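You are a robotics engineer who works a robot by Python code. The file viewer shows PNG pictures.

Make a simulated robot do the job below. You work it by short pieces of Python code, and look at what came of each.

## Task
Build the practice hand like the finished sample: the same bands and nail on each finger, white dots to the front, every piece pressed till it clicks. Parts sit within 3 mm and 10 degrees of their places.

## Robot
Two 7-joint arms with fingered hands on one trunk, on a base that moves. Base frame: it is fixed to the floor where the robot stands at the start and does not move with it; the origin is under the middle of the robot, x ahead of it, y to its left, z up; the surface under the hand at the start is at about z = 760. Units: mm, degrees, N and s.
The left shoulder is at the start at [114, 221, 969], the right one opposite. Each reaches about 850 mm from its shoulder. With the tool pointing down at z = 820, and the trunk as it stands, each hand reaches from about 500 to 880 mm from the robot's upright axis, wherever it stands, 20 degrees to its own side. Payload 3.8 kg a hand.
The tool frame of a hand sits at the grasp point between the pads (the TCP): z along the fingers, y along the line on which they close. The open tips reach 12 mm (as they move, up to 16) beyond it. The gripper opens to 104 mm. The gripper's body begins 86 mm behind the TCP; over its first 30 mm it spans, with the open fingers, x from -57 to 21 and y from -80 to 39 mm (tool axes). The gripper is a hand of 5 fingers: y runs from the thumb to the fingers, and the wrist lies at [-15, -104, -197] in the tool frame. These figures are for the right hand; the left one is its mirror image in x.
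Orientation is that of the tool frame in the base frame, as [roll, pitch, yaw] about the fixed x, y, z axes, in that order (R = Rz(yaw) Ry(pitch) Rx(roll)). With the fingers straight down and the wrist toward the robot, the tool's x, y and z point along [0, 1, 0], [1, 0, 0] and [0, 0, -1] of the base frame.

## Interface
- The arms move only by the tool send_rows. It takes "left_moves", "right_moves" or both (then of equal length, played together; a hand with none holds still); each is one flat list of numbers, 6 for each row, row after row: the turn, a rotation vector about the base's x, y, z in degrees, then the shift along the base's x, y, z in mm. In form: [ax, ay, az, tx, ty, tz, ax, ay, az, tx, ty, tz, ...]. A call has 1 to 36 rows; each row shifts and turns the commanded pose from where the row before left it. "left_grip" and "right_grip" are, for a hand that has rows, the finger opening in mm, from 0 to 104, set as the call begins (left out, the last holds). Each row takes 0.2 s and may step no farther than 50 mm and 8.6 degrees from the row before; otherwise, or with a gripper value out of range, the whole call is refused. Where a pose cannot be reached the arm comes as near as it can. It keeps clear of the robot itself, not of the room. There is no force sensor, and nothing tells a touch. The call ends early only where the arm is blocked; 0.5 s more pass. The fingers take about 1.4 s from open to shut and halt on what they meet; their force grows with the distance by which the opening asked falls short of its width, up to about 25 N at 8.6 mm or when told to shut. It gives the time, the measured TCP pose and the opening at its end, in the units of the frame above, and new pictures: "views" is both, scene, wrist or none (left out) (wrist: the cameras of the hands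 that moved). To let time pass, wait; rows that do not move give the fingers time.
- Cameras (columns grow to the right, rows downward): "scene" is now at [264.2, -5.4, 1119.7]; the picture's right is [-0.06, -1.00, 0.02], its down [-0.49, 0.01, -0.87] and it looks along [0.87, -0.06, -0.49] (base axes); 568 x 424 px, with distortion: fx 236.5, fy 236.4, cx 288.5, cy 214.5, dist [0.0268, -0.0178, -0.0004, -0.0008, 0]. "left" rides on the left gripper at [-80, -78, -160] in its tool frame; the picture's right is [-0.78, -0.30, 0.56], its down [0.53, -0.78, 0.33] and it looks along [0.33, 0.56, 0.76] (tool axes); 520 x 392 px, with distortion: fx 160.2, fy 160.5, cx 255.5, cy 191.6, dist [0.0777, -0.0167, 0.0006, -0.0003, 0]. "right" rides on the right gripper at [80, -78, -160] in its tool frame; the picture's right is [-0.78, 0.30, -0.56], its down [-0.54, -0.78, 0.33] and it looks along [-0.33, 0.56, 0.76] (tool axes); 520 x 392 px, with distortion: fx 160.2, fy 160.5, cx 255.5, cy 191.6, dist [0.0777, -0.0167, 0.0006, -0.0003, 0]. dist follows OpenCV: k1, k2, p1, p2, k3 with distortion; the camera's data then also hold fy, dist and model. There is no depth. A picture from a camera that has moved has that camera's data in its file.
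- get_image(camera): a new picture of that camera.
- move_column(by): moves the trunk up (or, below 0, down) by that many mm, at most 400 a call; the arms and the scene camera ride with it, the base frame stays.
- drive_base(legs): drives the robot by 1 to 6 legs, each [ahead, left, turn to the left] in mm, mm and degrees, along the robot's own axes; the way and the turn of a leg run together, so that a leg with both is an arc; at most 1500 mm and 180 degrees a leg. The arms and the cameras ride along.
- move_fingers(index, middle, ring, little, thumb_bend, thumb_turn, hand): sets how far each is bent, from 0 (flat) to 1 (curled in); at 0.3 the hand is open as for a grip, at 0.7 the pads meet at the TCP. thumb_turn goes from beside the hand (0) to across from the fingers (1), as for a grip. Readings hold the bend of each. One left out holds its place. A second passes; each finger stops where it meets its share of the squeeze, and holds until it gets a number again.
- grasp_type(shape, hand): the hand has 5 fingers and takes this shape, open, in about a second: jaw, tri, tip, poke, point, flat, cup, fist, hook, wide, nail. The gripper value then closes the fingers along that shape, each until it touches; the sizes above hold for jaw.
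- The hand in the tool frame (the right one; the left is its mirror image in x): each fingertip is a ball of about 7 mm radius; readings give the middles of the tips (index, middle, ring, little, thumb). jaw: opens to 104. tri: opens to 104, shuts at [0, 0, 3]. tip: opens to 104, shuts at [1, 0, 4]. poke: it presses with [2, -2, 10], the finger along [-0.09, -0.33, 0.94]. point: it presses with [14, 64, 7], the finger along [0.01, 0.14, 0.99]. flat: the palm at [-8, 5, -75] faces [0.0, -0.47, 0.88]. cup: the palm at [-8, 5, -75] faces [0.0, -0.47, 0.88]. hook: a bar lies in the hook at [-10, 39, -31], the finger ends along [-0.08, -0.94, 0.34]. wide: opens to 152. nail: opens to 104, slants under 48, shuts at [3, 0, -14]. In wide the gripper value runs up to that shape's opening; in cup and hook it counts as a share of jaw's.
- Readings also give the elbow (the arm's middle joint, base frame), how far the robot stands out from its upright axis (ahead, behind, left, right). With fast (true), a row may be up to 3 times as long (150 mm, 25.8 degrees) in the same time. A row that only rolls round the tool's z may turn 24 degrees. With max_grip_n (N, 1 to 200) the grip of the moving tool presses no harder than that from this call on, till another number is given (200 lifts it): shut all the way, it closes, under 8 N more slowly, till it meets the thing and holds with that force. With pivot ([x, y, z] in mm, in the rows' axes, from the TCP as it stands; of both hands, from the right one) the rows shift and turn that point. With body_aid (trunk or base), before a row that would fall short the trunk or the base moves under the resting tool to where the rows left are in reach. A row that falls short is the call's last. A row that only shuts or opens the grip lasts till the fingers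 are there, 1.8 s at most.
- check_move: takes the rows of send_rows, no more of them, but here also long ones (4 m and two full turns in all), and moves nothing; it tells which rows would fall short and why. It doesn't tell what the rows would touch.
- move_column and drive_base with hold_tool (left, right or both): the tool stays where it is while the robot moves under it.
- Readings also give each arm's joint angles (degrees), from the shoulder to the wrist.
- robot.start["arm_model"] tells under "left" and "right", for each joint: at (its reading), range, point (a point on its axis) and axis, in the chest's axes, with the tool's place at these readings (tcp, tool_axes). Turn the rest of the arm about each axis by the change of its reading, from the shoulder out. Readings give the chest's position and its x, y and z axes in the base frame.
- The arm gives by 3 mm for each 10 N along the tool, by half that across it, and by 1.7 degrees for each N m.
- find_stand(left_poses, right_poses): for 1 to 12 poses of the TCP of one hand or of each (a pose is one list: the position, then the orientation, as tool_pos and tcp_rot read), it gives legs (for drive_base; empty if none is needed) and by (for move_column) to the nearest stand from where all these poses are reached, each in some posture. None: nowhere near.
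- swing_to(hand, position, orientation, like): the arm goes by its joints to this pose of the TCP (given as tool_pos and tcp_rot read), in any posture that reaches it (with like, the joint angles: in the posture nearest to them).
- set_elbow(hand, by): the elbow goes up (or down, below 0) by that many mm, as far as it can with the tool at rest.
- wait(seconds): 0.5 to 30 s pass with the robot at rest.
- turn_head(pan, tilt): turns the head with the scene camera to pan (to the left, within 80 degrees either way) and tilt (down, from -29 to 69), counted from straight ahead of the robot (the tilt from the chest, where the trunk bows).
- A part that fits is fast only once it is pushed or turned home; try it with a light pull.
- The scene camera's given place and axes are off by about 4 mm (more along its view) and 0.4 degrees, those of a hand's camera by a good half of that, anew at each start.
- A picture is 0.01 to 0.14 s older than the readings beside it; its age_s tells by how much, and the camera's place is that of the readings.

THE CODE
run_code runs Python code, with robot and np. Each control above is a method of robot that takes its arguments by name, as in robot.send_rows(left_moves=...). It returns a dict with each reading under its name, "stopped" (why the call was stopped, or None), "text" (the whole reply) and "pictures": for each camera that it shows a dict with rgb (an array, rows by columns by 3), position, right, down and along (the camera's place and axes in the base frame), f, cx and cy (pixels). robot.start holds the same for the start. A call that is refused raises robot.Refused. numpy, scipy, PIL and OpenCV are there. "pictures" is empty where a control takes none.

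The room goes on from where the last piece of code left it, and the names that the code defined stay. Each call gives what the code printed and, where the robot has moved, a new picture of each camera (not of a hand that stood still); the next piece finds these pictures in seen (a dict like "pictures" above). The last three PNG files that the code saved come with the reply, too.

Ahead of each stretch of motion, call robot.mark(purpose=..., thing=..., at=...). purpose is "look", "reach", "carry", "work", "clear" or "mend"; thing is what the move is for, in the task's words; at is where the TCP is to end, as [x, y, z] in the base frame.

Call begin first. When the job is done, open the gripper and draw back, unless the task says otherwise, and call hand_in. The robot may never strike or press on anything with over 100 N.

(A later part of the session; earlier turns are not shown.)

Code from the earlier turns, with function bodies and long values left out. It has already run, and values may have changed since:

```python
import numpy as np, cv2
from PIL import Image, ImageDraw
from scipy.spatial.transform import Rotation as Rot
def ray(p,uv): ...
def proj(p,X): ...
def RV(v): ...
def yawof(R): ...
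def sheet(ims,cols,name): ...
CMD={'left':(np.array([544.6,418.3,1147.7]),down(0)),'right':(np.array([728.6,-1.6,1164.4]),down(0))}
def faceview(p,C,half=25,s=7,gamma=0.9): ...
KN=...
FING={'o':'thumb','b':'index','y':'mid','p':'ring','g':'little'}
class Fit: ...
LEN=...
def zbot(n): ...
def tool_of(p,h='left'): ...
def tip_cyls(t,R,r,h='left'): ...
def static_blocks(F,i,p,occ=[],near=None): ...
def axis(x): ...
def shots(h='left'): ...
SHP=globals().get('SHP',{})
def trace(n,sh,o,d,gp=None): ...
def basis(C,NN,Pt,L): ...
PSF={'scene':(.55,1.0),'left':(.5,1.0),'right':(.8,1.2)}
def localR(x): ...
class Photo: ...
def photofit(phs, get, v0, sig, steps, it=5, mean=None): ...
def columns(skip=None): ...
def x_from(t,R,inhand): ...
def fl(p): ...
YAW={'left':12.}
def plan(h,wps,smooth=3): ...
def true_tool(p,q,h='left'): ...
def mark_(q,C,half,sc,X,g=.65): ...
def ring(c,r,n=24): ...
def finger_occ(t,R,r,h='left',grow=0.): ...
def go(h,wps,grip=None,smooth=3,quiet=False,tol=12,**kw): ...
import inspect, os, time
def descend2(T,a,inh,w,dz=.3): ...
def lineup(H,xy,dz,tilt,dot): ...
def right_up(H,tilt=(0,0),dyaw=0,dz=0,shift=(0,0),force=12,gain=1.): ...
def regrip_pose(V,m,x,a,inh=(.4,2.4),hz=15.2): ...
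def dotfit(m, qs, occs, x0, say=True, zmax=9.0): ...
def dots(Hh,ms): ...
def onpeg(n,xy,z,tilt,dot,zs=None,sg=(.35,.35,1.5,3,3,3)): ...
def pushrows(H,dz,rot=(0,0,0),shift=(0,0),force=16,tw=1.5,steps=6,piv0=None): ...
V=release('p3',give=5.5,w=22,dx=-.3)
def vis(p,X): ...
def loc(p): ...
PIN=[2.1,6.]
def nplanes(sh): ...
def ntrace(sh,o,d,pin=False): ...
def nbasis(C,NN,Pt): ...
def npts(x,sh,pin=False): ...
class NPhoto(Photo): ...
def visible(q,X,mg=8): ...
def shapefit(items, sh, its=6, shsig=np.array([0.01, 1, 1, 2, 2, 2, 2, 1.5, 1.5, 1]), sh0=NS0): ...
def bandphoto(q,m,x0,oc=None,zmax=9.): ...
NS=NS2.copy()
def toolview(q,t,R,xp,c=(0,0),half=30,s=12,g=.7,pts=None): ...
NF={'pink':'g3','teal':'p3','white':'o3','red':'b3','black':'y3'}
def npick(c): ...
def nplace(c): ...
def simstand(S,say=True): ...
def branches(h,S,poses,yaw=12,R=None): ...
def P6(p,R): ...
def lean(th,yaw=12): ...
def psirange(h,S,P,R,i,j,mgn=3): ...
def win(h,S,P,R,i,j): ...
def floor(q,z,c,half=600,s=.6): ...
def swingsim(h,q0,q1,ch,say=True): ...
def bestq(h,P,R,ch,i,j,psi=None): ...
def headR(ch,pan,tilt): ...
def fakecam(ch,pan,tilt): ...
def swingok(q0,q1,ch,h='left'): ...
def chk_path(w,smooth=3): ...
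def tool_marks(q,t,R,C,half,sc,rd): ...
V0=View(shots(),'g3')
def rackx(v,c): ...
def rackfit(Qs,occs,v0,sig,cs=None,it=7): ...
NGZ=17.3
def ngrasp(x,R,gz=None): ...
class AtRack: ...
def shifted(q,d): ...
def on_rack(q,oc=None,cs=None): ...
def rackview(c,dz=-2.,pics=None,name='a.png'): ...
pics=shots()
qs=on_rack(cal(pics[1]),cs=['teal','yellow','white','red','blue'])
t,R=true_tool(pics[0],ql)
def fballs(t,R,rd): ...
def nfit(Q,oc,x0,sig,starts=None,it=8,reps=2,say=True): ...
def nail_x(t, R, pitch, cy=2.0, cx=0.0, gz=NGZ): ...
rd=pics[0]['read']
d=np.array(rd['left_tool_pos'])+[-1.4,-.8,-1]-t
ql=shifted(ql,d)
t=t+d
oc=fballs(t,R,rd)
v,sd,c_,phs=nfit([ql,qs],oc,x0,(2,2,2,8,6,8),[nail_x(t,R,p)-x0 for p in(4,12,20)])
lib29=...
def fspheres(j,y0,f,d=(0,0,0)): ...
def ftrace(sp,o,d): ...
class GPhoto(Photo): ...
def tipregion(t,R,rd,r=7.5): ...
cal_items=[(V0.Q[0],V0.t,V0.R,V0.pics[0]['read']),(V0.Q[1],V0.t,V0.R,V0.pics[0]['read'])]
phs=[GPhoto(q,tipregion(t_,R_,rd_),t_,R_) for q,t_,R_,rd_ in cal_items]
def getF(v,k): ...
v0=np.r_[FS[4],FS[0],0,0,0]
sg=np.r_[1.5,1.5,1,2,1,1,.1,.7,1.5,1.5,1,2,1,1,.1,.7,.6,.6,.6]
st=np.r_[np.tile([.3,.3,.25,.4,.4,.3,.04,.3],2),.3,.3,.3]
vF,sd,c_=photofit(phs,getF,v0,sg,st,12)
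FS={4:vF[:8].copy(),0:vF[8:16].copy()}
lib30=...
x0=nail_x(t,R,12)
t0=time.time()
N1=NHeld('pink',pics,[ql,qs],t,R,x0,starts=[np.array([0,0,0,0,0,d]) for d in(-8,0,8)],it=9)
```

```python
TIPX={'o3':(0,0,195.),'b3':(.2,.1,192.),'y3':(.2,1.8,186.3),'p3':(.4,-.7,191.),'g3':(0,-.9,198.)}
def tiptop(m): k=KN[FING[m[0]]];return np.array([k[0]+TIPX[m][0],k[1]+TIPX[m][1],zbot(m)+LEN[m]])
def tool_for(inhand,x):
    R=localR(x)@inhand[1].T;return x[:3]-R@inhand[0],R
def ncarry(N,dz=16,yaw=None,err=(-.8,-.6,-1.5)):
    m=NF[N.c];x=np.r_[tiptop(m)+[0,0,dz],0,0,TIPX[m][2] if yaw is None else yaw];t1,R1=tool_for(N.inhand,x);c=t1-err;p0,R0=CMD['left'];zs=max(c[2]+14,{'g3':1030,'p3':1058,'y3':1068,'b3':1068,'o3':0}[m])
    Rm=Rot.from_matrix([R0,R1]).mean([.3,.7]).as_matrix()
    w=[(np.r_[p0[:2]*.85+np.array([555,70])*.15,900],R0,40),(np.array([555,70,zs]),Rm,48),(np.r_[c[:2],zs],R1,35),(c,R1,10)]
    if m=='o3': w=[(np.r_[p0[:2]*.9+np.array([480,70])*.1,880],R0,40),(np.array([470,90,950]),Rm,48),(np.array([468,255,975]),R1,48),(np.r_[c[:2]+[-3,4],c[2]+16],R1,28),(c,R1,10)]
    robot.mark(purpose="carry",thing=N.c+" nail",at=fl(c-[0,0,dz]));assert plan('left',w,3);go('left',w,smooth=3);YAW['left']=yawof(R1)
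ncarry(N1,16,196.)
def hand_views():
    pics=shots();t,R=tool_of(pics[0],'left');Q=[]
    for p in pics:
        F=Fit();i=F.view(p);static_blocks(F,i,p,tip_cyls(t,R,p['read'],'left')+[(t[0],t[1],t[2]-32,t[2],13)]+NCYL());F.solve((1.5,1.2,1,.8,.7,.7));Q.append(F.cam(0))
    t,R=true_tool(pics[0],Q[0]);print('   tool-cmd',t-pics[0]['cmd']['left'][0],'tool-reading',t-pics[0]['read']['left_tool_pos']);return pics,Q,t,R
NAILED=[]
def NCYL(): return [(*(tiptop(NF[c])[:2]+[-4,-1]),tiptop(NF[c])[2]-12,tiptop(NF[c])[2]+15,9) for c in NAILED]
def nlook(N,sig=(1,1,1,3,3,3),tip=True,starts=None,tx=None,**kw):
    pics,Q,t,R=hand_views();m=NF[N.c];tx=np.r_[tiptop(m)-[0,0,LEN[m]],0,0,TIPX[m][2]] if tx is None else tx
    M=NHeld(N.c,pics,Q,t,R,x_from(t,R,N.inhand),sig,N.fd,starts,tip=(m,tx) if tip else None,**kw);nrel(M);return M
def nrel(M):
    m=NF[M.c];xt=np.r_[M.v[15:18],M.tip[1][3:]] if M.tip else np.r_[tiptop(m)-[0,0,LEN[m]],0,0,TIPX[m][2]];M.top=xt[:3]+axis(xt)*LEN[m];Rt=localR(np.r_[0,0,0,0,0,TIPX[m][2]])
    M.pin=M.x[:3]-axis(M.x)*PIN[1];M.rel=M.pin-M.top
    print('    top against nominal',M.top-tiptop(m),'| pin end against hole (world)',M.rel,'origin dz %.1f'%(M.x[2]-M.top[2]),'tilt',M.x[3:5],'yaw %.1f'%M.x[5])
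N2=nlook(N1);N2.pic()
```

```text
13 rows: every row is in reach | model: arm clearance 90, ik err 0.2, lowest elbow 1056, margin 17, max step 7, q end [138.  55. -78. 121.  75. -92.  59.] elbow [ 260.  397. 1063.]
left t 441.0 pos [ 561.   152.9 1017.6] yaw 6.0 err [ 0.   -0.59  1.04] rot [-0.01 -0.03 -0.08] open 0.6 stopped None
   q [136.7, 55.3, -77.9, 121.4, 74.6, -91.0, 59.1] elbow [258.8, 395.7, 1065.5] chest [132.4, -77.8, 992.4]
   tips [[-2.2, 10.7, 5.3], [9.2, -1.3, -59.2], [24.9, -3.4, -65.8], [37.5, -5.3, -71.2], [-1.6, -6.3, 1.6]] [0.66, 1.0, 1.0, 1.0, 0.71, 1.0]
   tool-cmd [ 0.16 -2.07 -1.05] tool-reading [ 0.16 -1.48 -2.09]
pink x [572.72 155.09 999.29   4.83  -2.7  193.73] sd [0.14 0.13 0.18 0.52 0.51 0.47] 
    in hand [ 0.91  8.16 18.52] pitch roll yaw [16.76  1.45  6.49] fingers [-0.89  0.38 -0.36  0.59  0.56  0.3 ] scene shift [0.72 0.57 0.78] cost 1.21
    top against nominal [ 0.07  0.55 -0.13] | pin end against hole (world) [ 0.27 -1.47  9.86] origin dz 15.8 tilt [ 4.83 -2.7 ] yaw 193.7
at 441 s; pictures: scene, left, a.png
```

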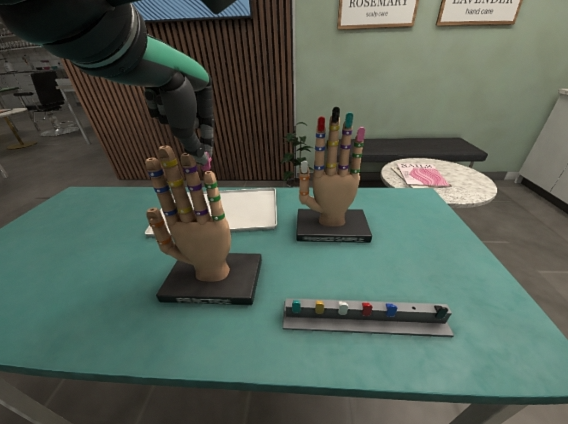

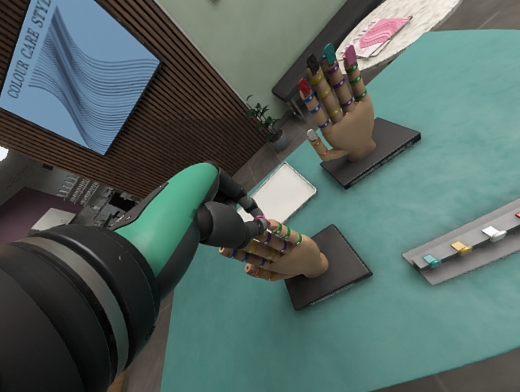

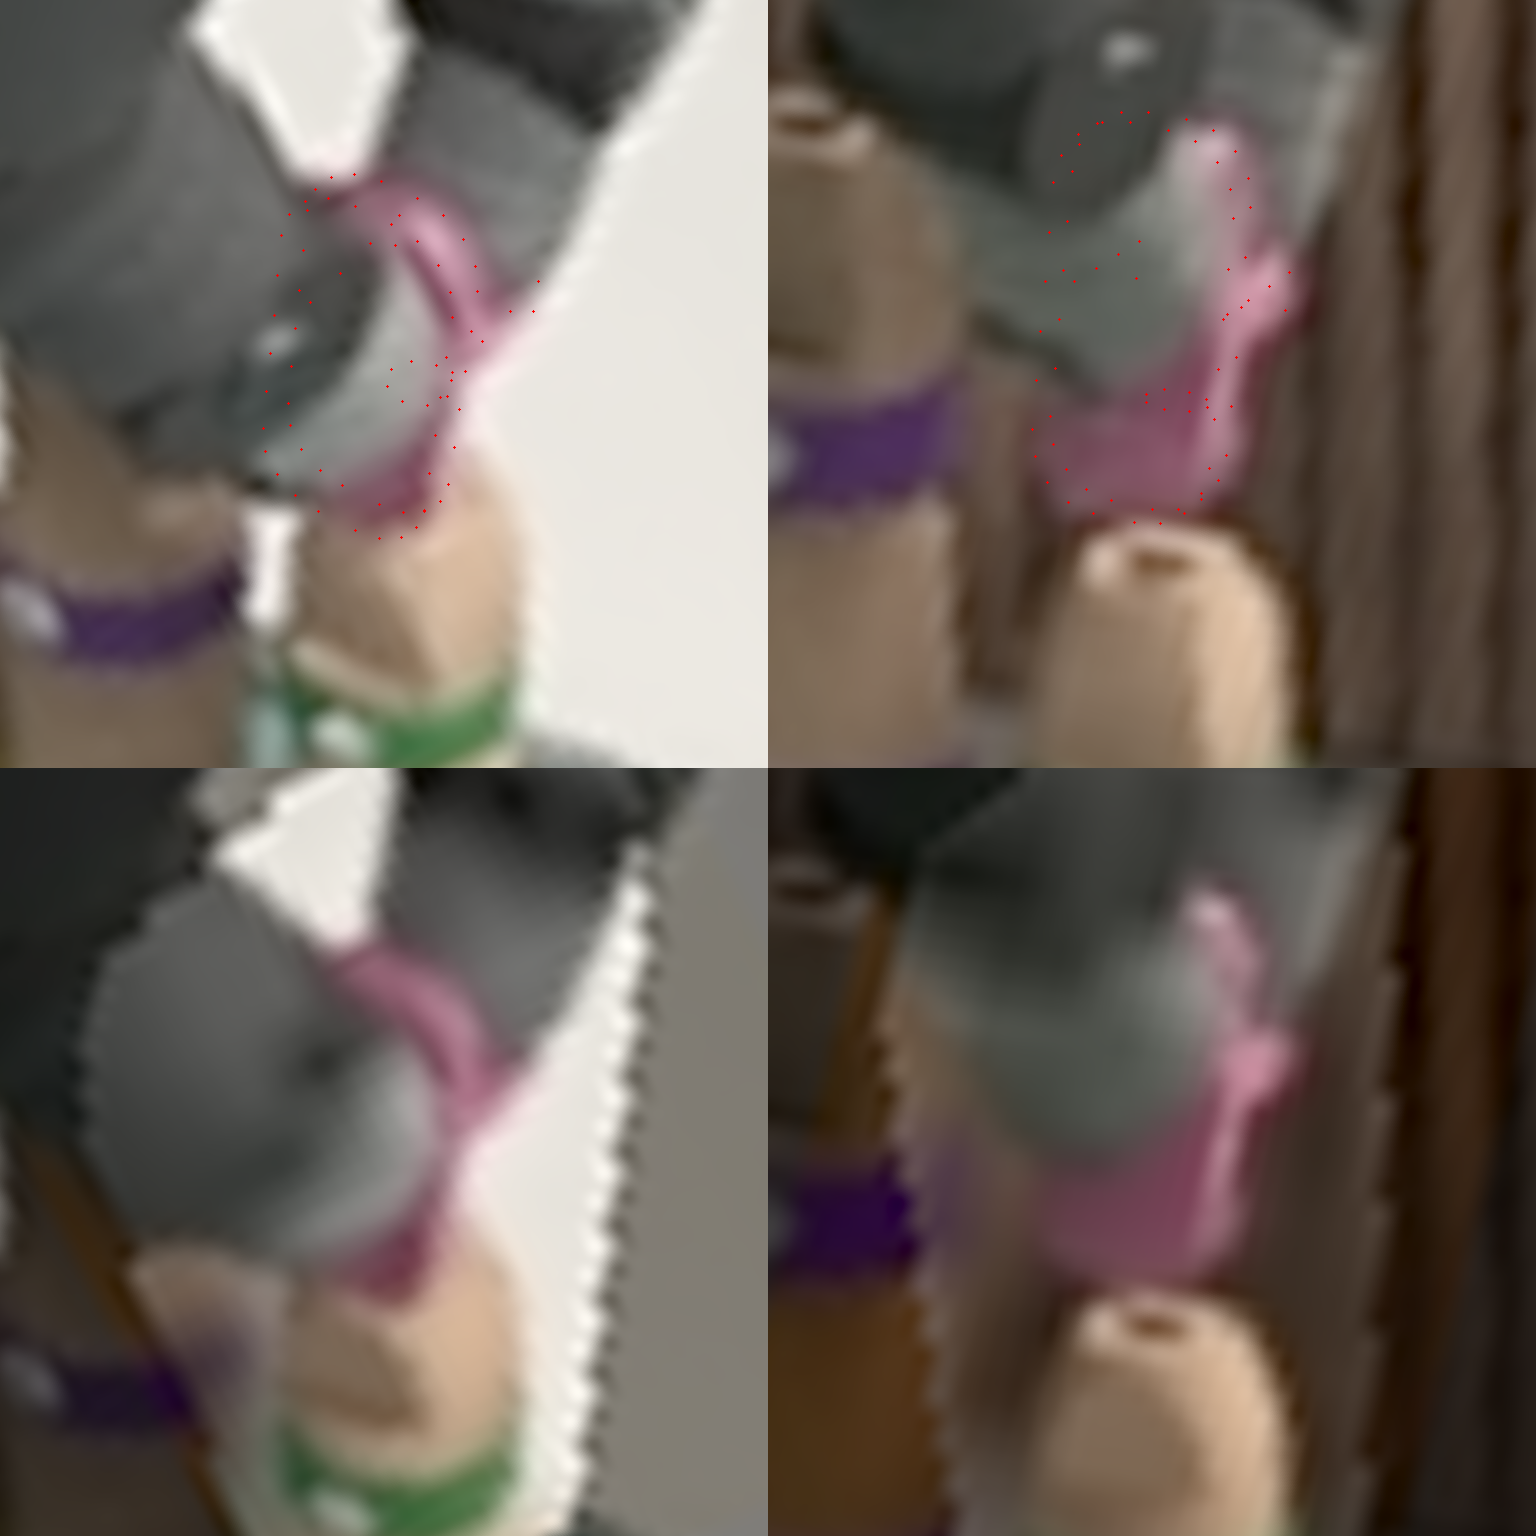

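```python
def rawcrop(p,box=(240,195,290,245),s=12): return Image.fromarray(np.clip(255*(p['rgb']/255)**.7,0,255).astype(np.uint8)).crop(box).resize(((box[2]-box[0])*s,(box[3]-box[1])*s),Image.BICUBIC)
sheet([rawcrop(N1.pics[0]),rawcrop(N2.pics[0])],2,'a.png')
Vs=[V,V0]
def refit_tip(m,Vs,it=8):
    k=KN[FING[m[0]]];x0=np.r_[tiptop(m)-[0,0,LEN[m]],0,0,TIPX[m][2]];phs=[]
    for Vv in Vs:
        oc=finger_occ(Vv.t,Vv.R,Vv.pics[0]['read'])+columns(FING[m[0]]);phs+=[Photo(q,m,x0,SHP[m],oc) for q in Vv.Q]
    phs=[p for p in phs if p.m.sum()>100];n=len(phs);sh=np.array(SHP[m],float);best=None
    def get(v,k_):
        s_=sh.copy();s_[[2,3,4,5,6]]=v[6:11];x=v[:6].copy();x[:3]+=v[11+3*k_:14+3*k_];return x,s_,None
    for zf in (LEN[m]-12.3,sh[6]):
        v0=np.r_[x0,sh[2:6],zf,np.zeros(3*n)];v,sd,c=photofit(phs,get,v0,np.r_[1,1,1,3,3,3,.5,1,.4,.2,1.5,[.25]*3*n],np.r_[.3,.3,.4,.8,.8,3,.3,.4,.3,.2,.4,[.3]*3*n],it)
        top=v[:3]+axis(v)*v[8];print(m,n,'top',top-np.r_[k[:2],zbot(m)+LEN[m]],'tilt',v[3:5],'dot %.1f'%v[5],'shape',v[6:11],round(c))
        if best is None or c<best[0]: best=(c,v)
    return best[1]
TF={m:refit_tip(m,Vs) for m in NF.values()}
```

```text
g3 4 top [-0.42 -0.99  0.01] tilt [-1.61 -2.59] dot 195.9 shape [ 5.64  2.55 22.23  6.42  9.53] 1328
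g3 4 top [-0.33 -1.02 -0.04] tilt [-1.31 -2.84] dot 197.0 shape [ 5.74  2.18 22.16  6.52 11.23] 1368
p3 4 top [ 0.19 -0.81 -0.34] tilt [-0.91 -0.08] dot 192.1 shape [ 6.24  3.09 24.17  6.12 11.16] 1490
p3 4 top [ 0.16 -0.81 -0.36] tilt [-0.8  -0.05] dot 192.3 shape [ 6.24  3.08 24.16  6.13 11.15] 1498
o3 4 top [ 1.06 -0.63 -1.64] tilt [ 2.69 -0.48] dot 195.7 shape [ 7.75  2.3  27.49  6.32 16.81] 960
o3 4 top [ 1.03 -0.64 -1.61] tilt [ 3.   -0.47] dot 196.1 shape [ 7.75  2.9  27.41  6.3  14.79] 956
b3 3 top [ 0.53  0.07 -1.55] tilt [0.18 0.34] dot 192.1 shape [ 6.48  3.04 23.05  6.09 10.28] 855
b3 3 top [ 0.75  0.21 -1.8 ] tilt [0.21 0.4 ] dot 191.9 shape [ 6.44  2.77 23.12  6.11 12.03] 900
y3 3 top [ 1.26  1.4  -1.14] tilt [1.09 0.79] dot 183.8 shape [ 6.47  3.48 25.2   5.99 12.38] 1177
y3 3 top [ 1.24  1.38 -1.05] tilt [1.37 0.78] dot 184.2 shape [ 6.51  3.61 25.16  6.06 12.41] 1172
at 441 s; pictures: a.png
```

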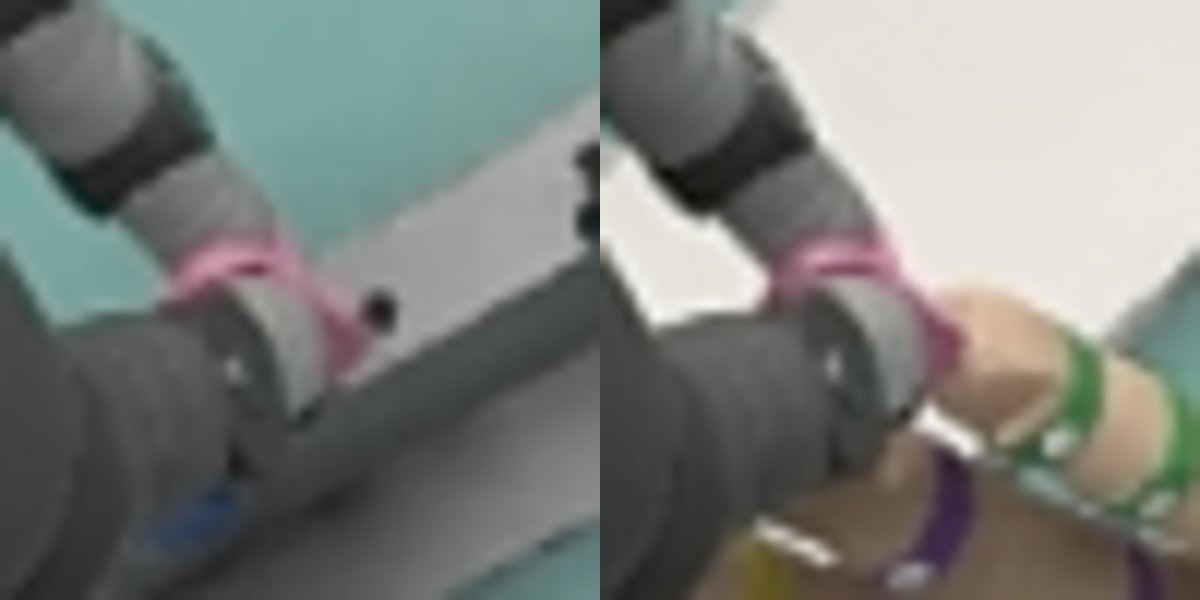

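```python
for m,(L_,zf) in {'g3':(22.2,9.9),'p3':(24.2,11.5),'o3':(27.5,15.2),'b3':(23.2,10.8),'y3':(25.2,12.5)}.items():
    s_=np.array(SHP[m],float);s_[2:4]=TF[m][6:8];s_[4]=L_;s_[5]=6.15;s_[6]=zf;SHP[m]=list(s_)
TIPX={'o3':(.6,-.5,195.5),'b3':(.3,.1,192.),'y3':(.6,1.5,185.5),'p3':(.2,-.8,191.5),'g3':(-.3,-1.,197.5)}
TIPT={'o3':(1.5,-.4),'b3':(0,.3),'y3':(.5,.9),'p3':(-.6,-.3),'g3':(-.8,-2.6)}
def tiptop(m): k=KN[FING[m[0]]];return np.array([k[0]+TIPX[m][0],k[1]+TIPX[m][1],zbot(m)+SHP[m][4]])
def tipx(m,top=None):
    x=np.r_[0,0,0,TIPT[m],TIPX[m][2]];x[:3]=(tiptop(m) if top is None else top)-axis(x)*SHP[m][4];return x
lib31=r'''
R_N0=np.array([[0,-1,0],[-1,0,0],[0,0,-1.]])
def inh_of(u): return (np.array(u[:3]),RV([u[3],0,0])@RV([0,-u[4],0])@RV([0,0,-u[5]])@R_N0)
class NJ:
    # one place of the nail in the hand (u: origin, pitch, roll, yaw; thumb and index shifts) for one or more looks; each look: head camera shift, top of the fingertip piece
    def __init__(s,c,looks,u0,sig,y0,it=8,starts=None,say=True,ssig=.8):
        s.c=c;s.looks=looks;s.y0=y0;s.m=m=NF[c];m0=list(u0);sg=list(sig);st=[.3,.3,.4,1.2,1.2,2]+[.3]*6;s.idx=[];s.ix=[];phs=[]
        for li,L in enumerate(looks):
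            s.ix.append(len(m0));m0+=[0,0,0];sg+=[ssig]*3;st+=[.3]*3;t,R=L['t'],L['R'];x=x_from(t,R,inh_of(u0))
            P=[npts(x,NS,True),npts(x,NS,True)+[0,0,-1.5],tipregion(t,R,L['pics'][0]['read'],6.5)]
            if L['tip']: m0+=list(tiptop(m));sg+=[1.2,1.2,.7];st+=[.3,.3,.4];P+=[ring(tipx(m)[:3]+[0,0,z],SHP[m][0]*k,16) for z,k in((0,1),(LEN[m],.75))]
            for q in L['Q']: phs.append(GPhoto(q,np.vstack(P),t,R));s.idx.append(li)
        s.phs=phs;m0,sg,st=map(np.array,(m0,sg,st));best=None
        for d in starts or [np.zeros(6)]:
            v=m0.copy();v[:6]+=d
            for p in phs: p.wt=np.ones(p.m.sum())
            for i in range(it):
                H=np.diag(1/sg**2);g=(v-m0)/sg**2
                for k,p in enumerate(phs):
                    li=s.idx[k];a=s.ix[li];ii=list(range(12))+(list(range(a,a+3)) if p.q['cam']=='scene' else [])+(list(range(a+3,a+6)) if looks[li]['tip'] else []);ii=np.array(ii)
                    def f(d_): w=v.copy();w[ii]+=d_;return p.cover(*s.get(w,k))
                    h,gg=p.normal(f,len(ii),st[ii]);H[np.ix_(ii,ii)]+=h;g[ii]+=gg
                dv=-np.linalg.solve(H,g);v+=dv*(1.4 if i<it-1 else 1)
                if np.abs(dv/st).max()<.08: break
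            for k,p in enumerate(phs): p.linear(p.cover(*s.get(v,k)),3)
            cs=sum(p.cost for p in phs)+(((v-m0)/sg)**2).sum()*2
            if starts and say: print('      ',v[:6],round(cs))
            if best is None or cs<best[2]: best=(v,np.sqrt(np.diag(np.linalg.inv(H))),cs)
        s.v,s.sd,s.cost=best
        if starts:
            for k,p in enumerate(phs): p.linear(p.cover(*s.get(s.v,k)),4)
        s.u=s.v[:12].copy();s.inhand=inh_of(s.u);L=looks[-1];s.t,s.R=L['t'],L['R'];s.cmd=L['pics'][0]['cmd']['left'];s.x=x_from(s.t,s.R,s.inhand);a=s.ix[-1]
        if say: print(c,'in hand',s.u[:3],'pitch roll yaw',s.u[3:6],'sd',s.sd[:6],'fingers',s.u[6:],'shift',s.v[a:a+3],'cost %.2f'%(s.cost/sum(p.m.sum() for p in phs)))
        if L['tip']:
            s.top=s.v[a+3:a+6];s.rel=s.x[:3]-axis(s.x)*PIN[1]-s.top;s.dz=s.x[2]-s.top[2]
            if say: print('    top off',s.top-tiptop(m),'| PIN END against hole',s.rel[:2],'origin',s.x[:2]-s.top[:2],'dz %.1f'%s.dz,'tilt',s.x[3:5],'yaw %.1f'%s.x[5])
    def get(s,v,k):
        li=s.idx[k];L=s.looks[li];a=s.ix[li];d=v[a:a+3] if s.phs[k].q['cam']=='scene' else np.zeros(3);dt=L['R'].T@d;x=x_from(L['t']+d,L['R'],inh_of(v))
        return x,[fspheres(4,s.y0[0],FS[4],v[6:9]+dt),fspheres(0,s.y0[1],FS[0],v[9:12]+dt)],((s.m,tipx(s.m,v[a+3:a+6]+d)) if L['tip'] else None)
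    def pic(s,name='a.png',half=24,sc=16,plain=False):
        ks=[k for k,li in enumerate(s.idx) if li==len(s.looks)-1];C=s.x[:3]+[-5,-1,-2 if s.looks[-1]['tip'] else 3]
        sheet([faceview(s.phs[k].q,C,half,sc,.65) if plain else mark_(s.phs[k].q,C,half,sc,npts(s.get(s.v,k)[0],NS,True)) for k in ks]+[s.phs[k].pics(C,half,sc)[1] for k in ks],2,name)
def mklook(pics,Q,t,R,tip): return dict(pics=pics,Q=Q,t=t,R=R,tip=tip)
'''
open('lib31.py','w').write(lib31);exec(lib31)
L1=mklook(N1.pics,N1.Q,N1.t,N1.R,False);L2=mklook(N2.pics,N2.Q,N2.t,N2.R,True)
u0=np.r_[.8,8.3,18,14,3,7,np.zeros(6)];SG0=np.r_[2,2,2,8,6,8,.5,1,.8,.5,1,.8];print(np.round(inh_of(u0)[1],2),np.round(N1.inhand[1],2))
t0=time.time();J=NJ('pink',[L1,L2],u0,SG0,N1.y0,it=10);print(time.time()-t0);J.pic()
J2=NJ('pink',[L2],u0,SG0,N1.y0,it=10);J1=NJ('pink',[L1],u0,SG0,N1.y0,it=10)
```

```text
[[-0.12 -0.99  0.05]
 [-0.96  0.13  0.24]
 [-0.25 -0.02 -0.97]] [[-0.15 -0.98  0.08]
 [-0.96  0.17  0.21]
 [-0.22 -0.05 -0.97]]
pink in hand [ 0.16  7.61 16.64] pitch roll yaw [14.14  1.34  6.56] sd [0.09 0.08 0.12 0.3  0.37 0.51] fingers [-1.23  0.16 -1.22  0.05 -0.29 -0.63] shift [-0.05  0.26  0.12] cost 1.12
    top off [ 0.37 -0.03 -0.05] | PIN END against hole [-0.28 -1.74] origin [-0.05 -2.07] dz 17.7 tilt [ 2.24 -3.13] yaw 193.6
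16.07121753692627
pink in hand [ 0.38  7.53 17.22] pitch roll yaw [16.58  0.58  6.45] sd [0.11 0.11 0.17 0.53 0.42 0.52] fingers [-1.06  0.32 -0.74  0.14  0.15 -0.87] shift [-0.16  0.09  0.5 ] cost 1.14
    top off [ 0.63  0.25 -0.51] | PIN END against hole [-0.8  -1.71] origin [-0.3  -2.09] dz 17.6 tilt [ 4.76 -3.59] yaw 193.7
pink in hand [ 0.75  8.67 18.  ] pitch roll yaw [12.17  4.35  8.67] sd [0.14 0.14 0.21 0.4  0.65 0.69] fingers [-0.52  0.26 -1.13  0.34  0.    0.33] shift [-0.69 -0.44  0.5 ] cost 1.02
at 441 s; pictures: a.png
```

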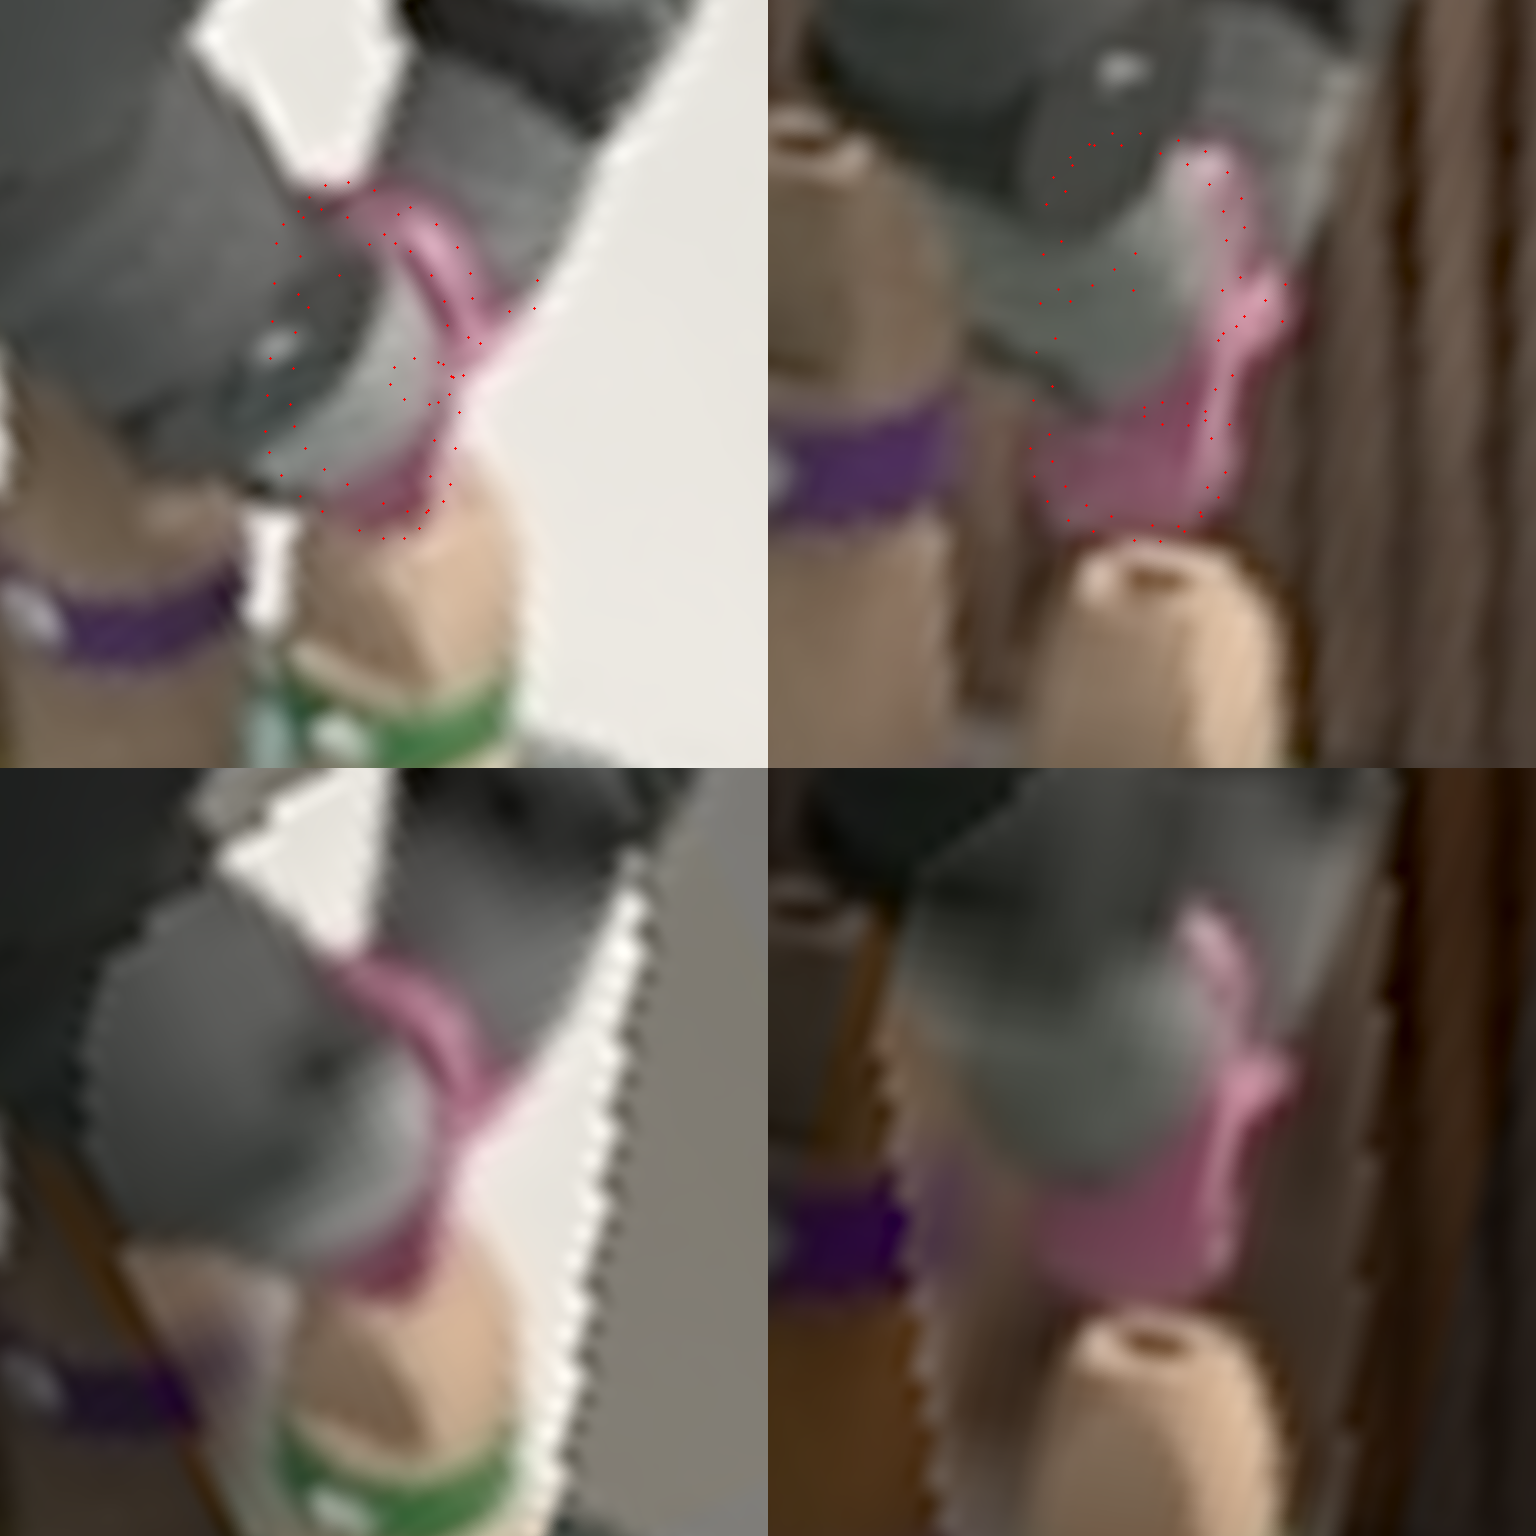

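```python
def naim(J,xy,dz,tilt=None,yaw=None):
    m=J.m;x=np.r_[0,0,0,TIPT[m] if tilt is None else tilt,TIPX[m][2] if yaw is None else yaw];x[:3]=J.top+[xy[0],xy[1],0]+axis(x)*dz;dR=localR(x)@localR(J.x).T
    return J.cmd[0]+x[:3]+dR@(J.t-J.x[:3])-J.t,dR@J.cmd[1]
SG1=np.r_[.3,.3,.3,1,1,1.2,[.3]*6]
def nsee(J,sig=SG1,it=8,starts=None):
    L=mklook(*hand_views(),True);return NJ(J.c,[L],J.u,sig,J.y0,it=it,starts=starts)
def ngo(w,smooth=2,**kw):
    assert plan('left',w,smooth);go('left',w,smooth=smooth,**kw);YAW['left']=yawof(w[-1][1])
ngo([(*naim(J,(-.5,-.3),13.5,(-.2,-2.6),196.5),3,2.5),(*naim(J,(-.5,-.3),10,(-.2,-2.6),196.5),3,2.5)])
K1=nsee(J);K1.pic()
```

```text
4 rows: every row is in reach | model: arm clearance 175, ik err 0.2, lowest elbow 1063, margin 19, max step 2, q end [136.  56. -79. 125.  71. -91.  64.] elbow [ 254.  399. 1063.]
left t 442.2 pos [ 560.4  153.5 1009.5] yaw 9.2 err [ 0.39 -0.87  1.13] rot [-0.03 -0.15  0.01] open 0.6 stopped None
   q [136.0, 56.3, -78.6, 124.6, 70.9, -91.4, 64.2] elbow [256.4, 399.4, 1062.2] chest [132.8, -77.7, 991.9]
   tips [[-2.2, 10.7, 5.3], [9.2, -1.3, -59.2], [24.9, -3.4, -65.8], [37.5, -5.3, -71.2], [-1.6, -6.3, 1.6]] [0.66, 1.0, 1.0, 1.0, 0.71, 1.0]
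   tool-cmd [ 0.28 -0.85 -2.31] tool-reading [-0.11  0.02 -3.45]
pink in hand [ 0.22  7.53 16.54] pitch roll yaw [14.73  1.62  6.77] sd [0.11 0.14 0.15 0.55 0.51 0.6 ] fingers [-1.15  0.42 -1.2   0.23  0.3  -0.53] shift [-0.16  0.06  0.13] cost 1.15
    top off [ 0.45 -0.08  0.08] | PIN END against hole [-0.68  0.82] origin [-0.63  0.59] dz 8.6 tilt [ 0.42 -2.18] yaw 197.0
at 442 s; pictures: scene, left, a.png
```

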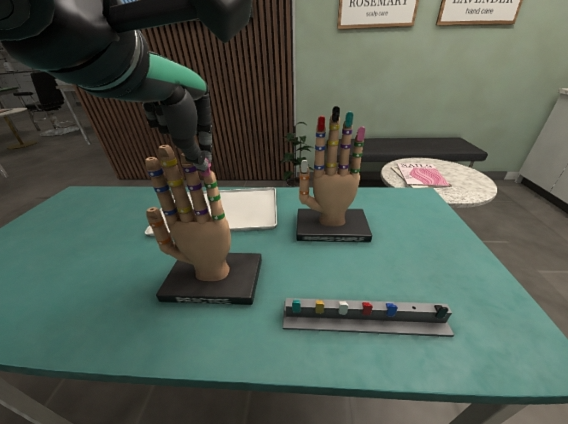

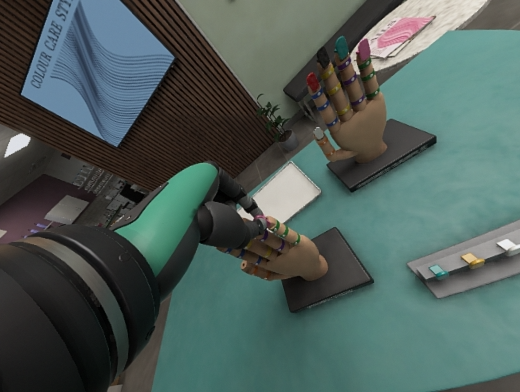

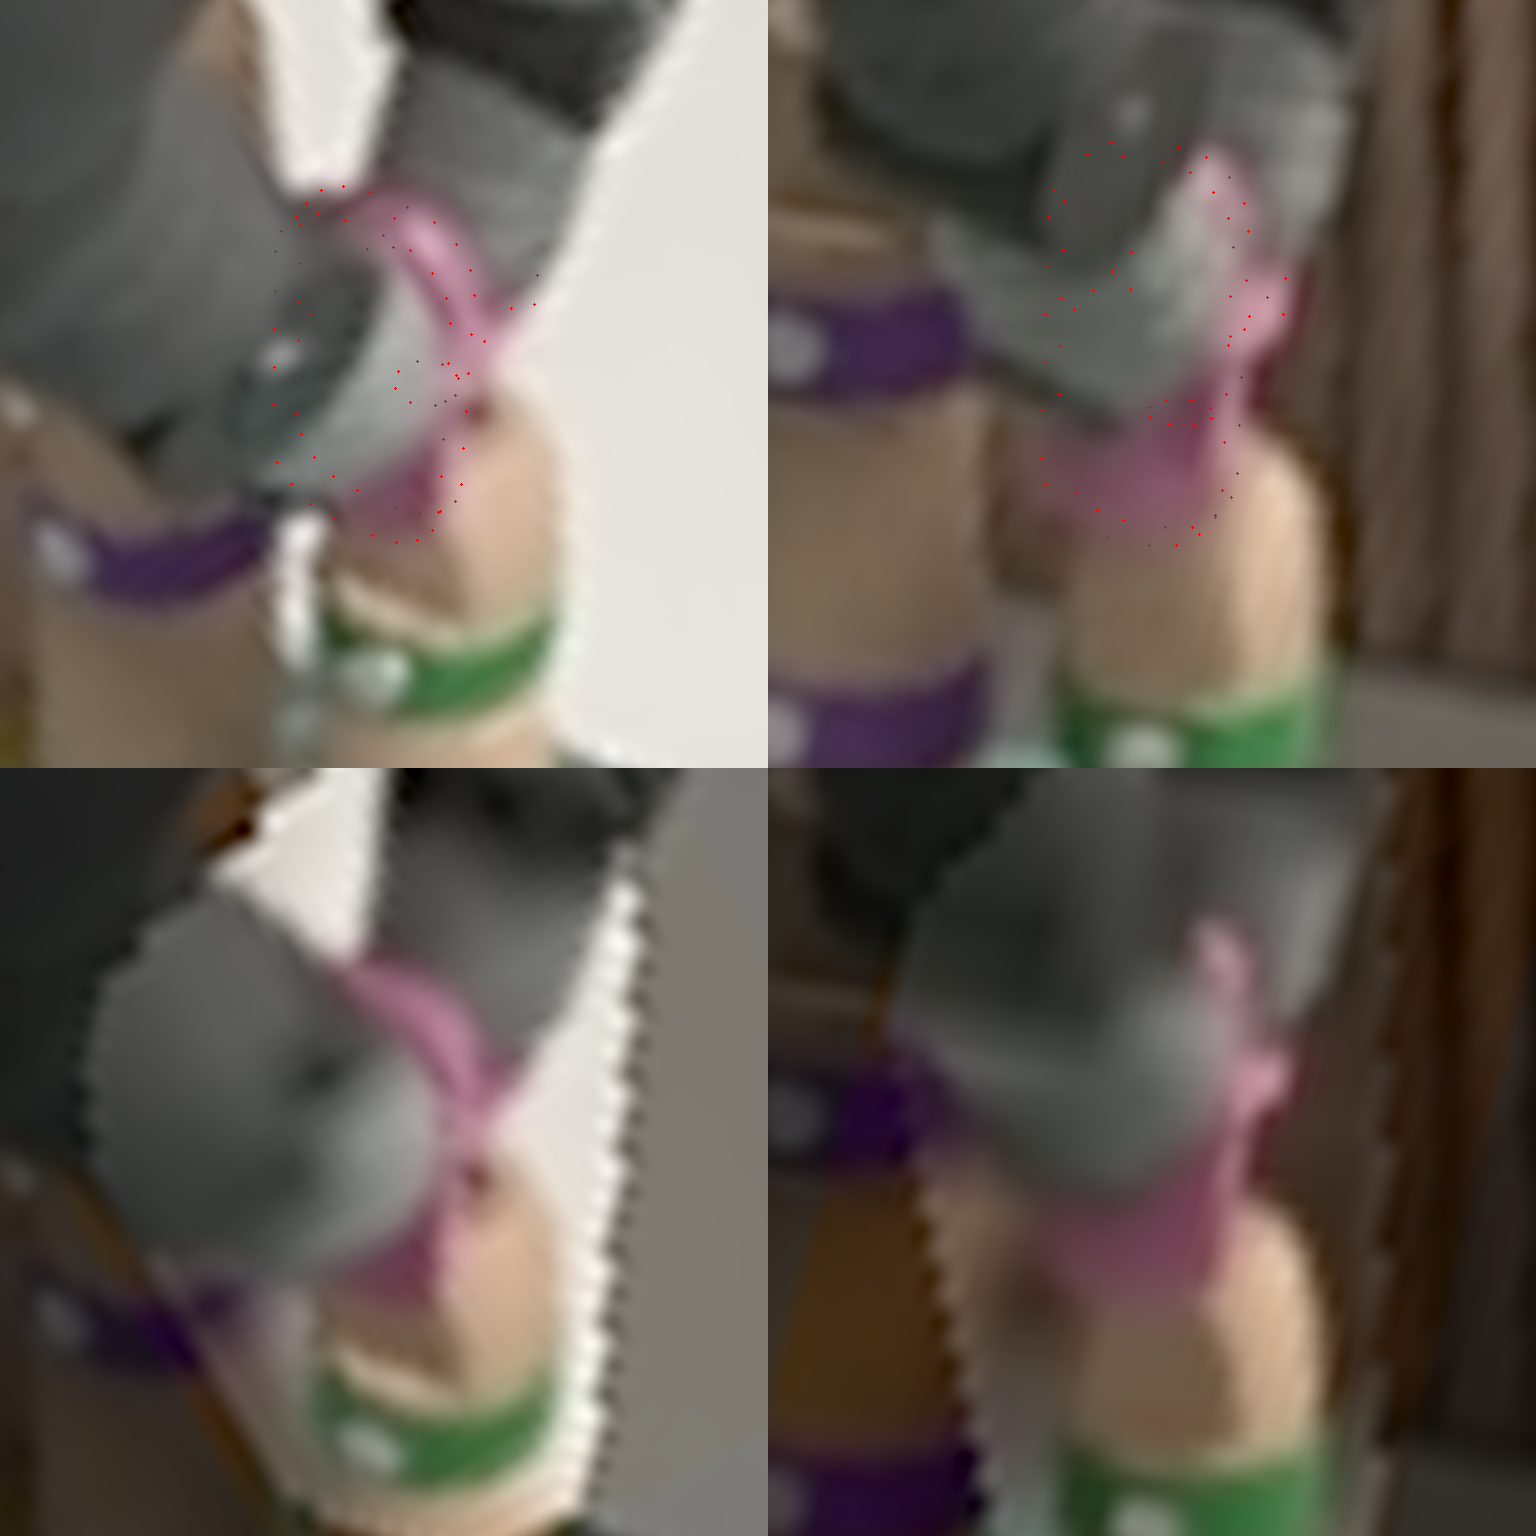

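```python
def nshift(d,v=2.5,**kw):
    p0,R0=CMD['left'];go('left',[(p0+np.array(d,float),R0,v)],smooth=1,**kw)
nshift([.55,-.75,-1.0])
K2=nsee(K1);K2.pic()
```

```text
left t 442.7 pos [ 562.4  153.9 1008.5] yaw 9.2 err [1.84 0.28 1.13] rot [ 0.07 -0.13  0.01] open 0.6 stopped None
   q [135.8, 56.2, -78.7, 124.7, 70.7, -91.3, 64.4] elbow [254.6, 399.5, 1062.2] chest [132.9, -77.6, 991.9]
   tips [[-2.2, 10.7, 5.3], [9.2, -1.3, -59.2], [24.9, -3.4, -65.8], [37.5, -5.3, -71.2], [-1.6, -6.3, 1.6]] [0.66, 1.0, 1.0, 1.0, 0.71, 1.0]
   tool-cmd [ 0.22 -1.23 -2.59] tool-reading [-1.62 -1.51 -3.73]
pink in hand [ 0.19  7.6  16.53] pitch roll yaw [15.35  1.6   6.29] sd [0.12 0.14 0.17 0.57 0.45 0.55] fingers [-0.87  0.28 -1.19  0.4   0.66 -0.56] shift [-0.01  0.16 -0.44] cost 1.13
    top off [ 0.13 -0.26  0.76] | PIN END against hole [ 0.15 -0.16] origin [ 0.25 -0.38] dz 6.7 tilt [ 0.96 -2.11] yaw 196.5
at 443 s; pictures: scene, a.png
```

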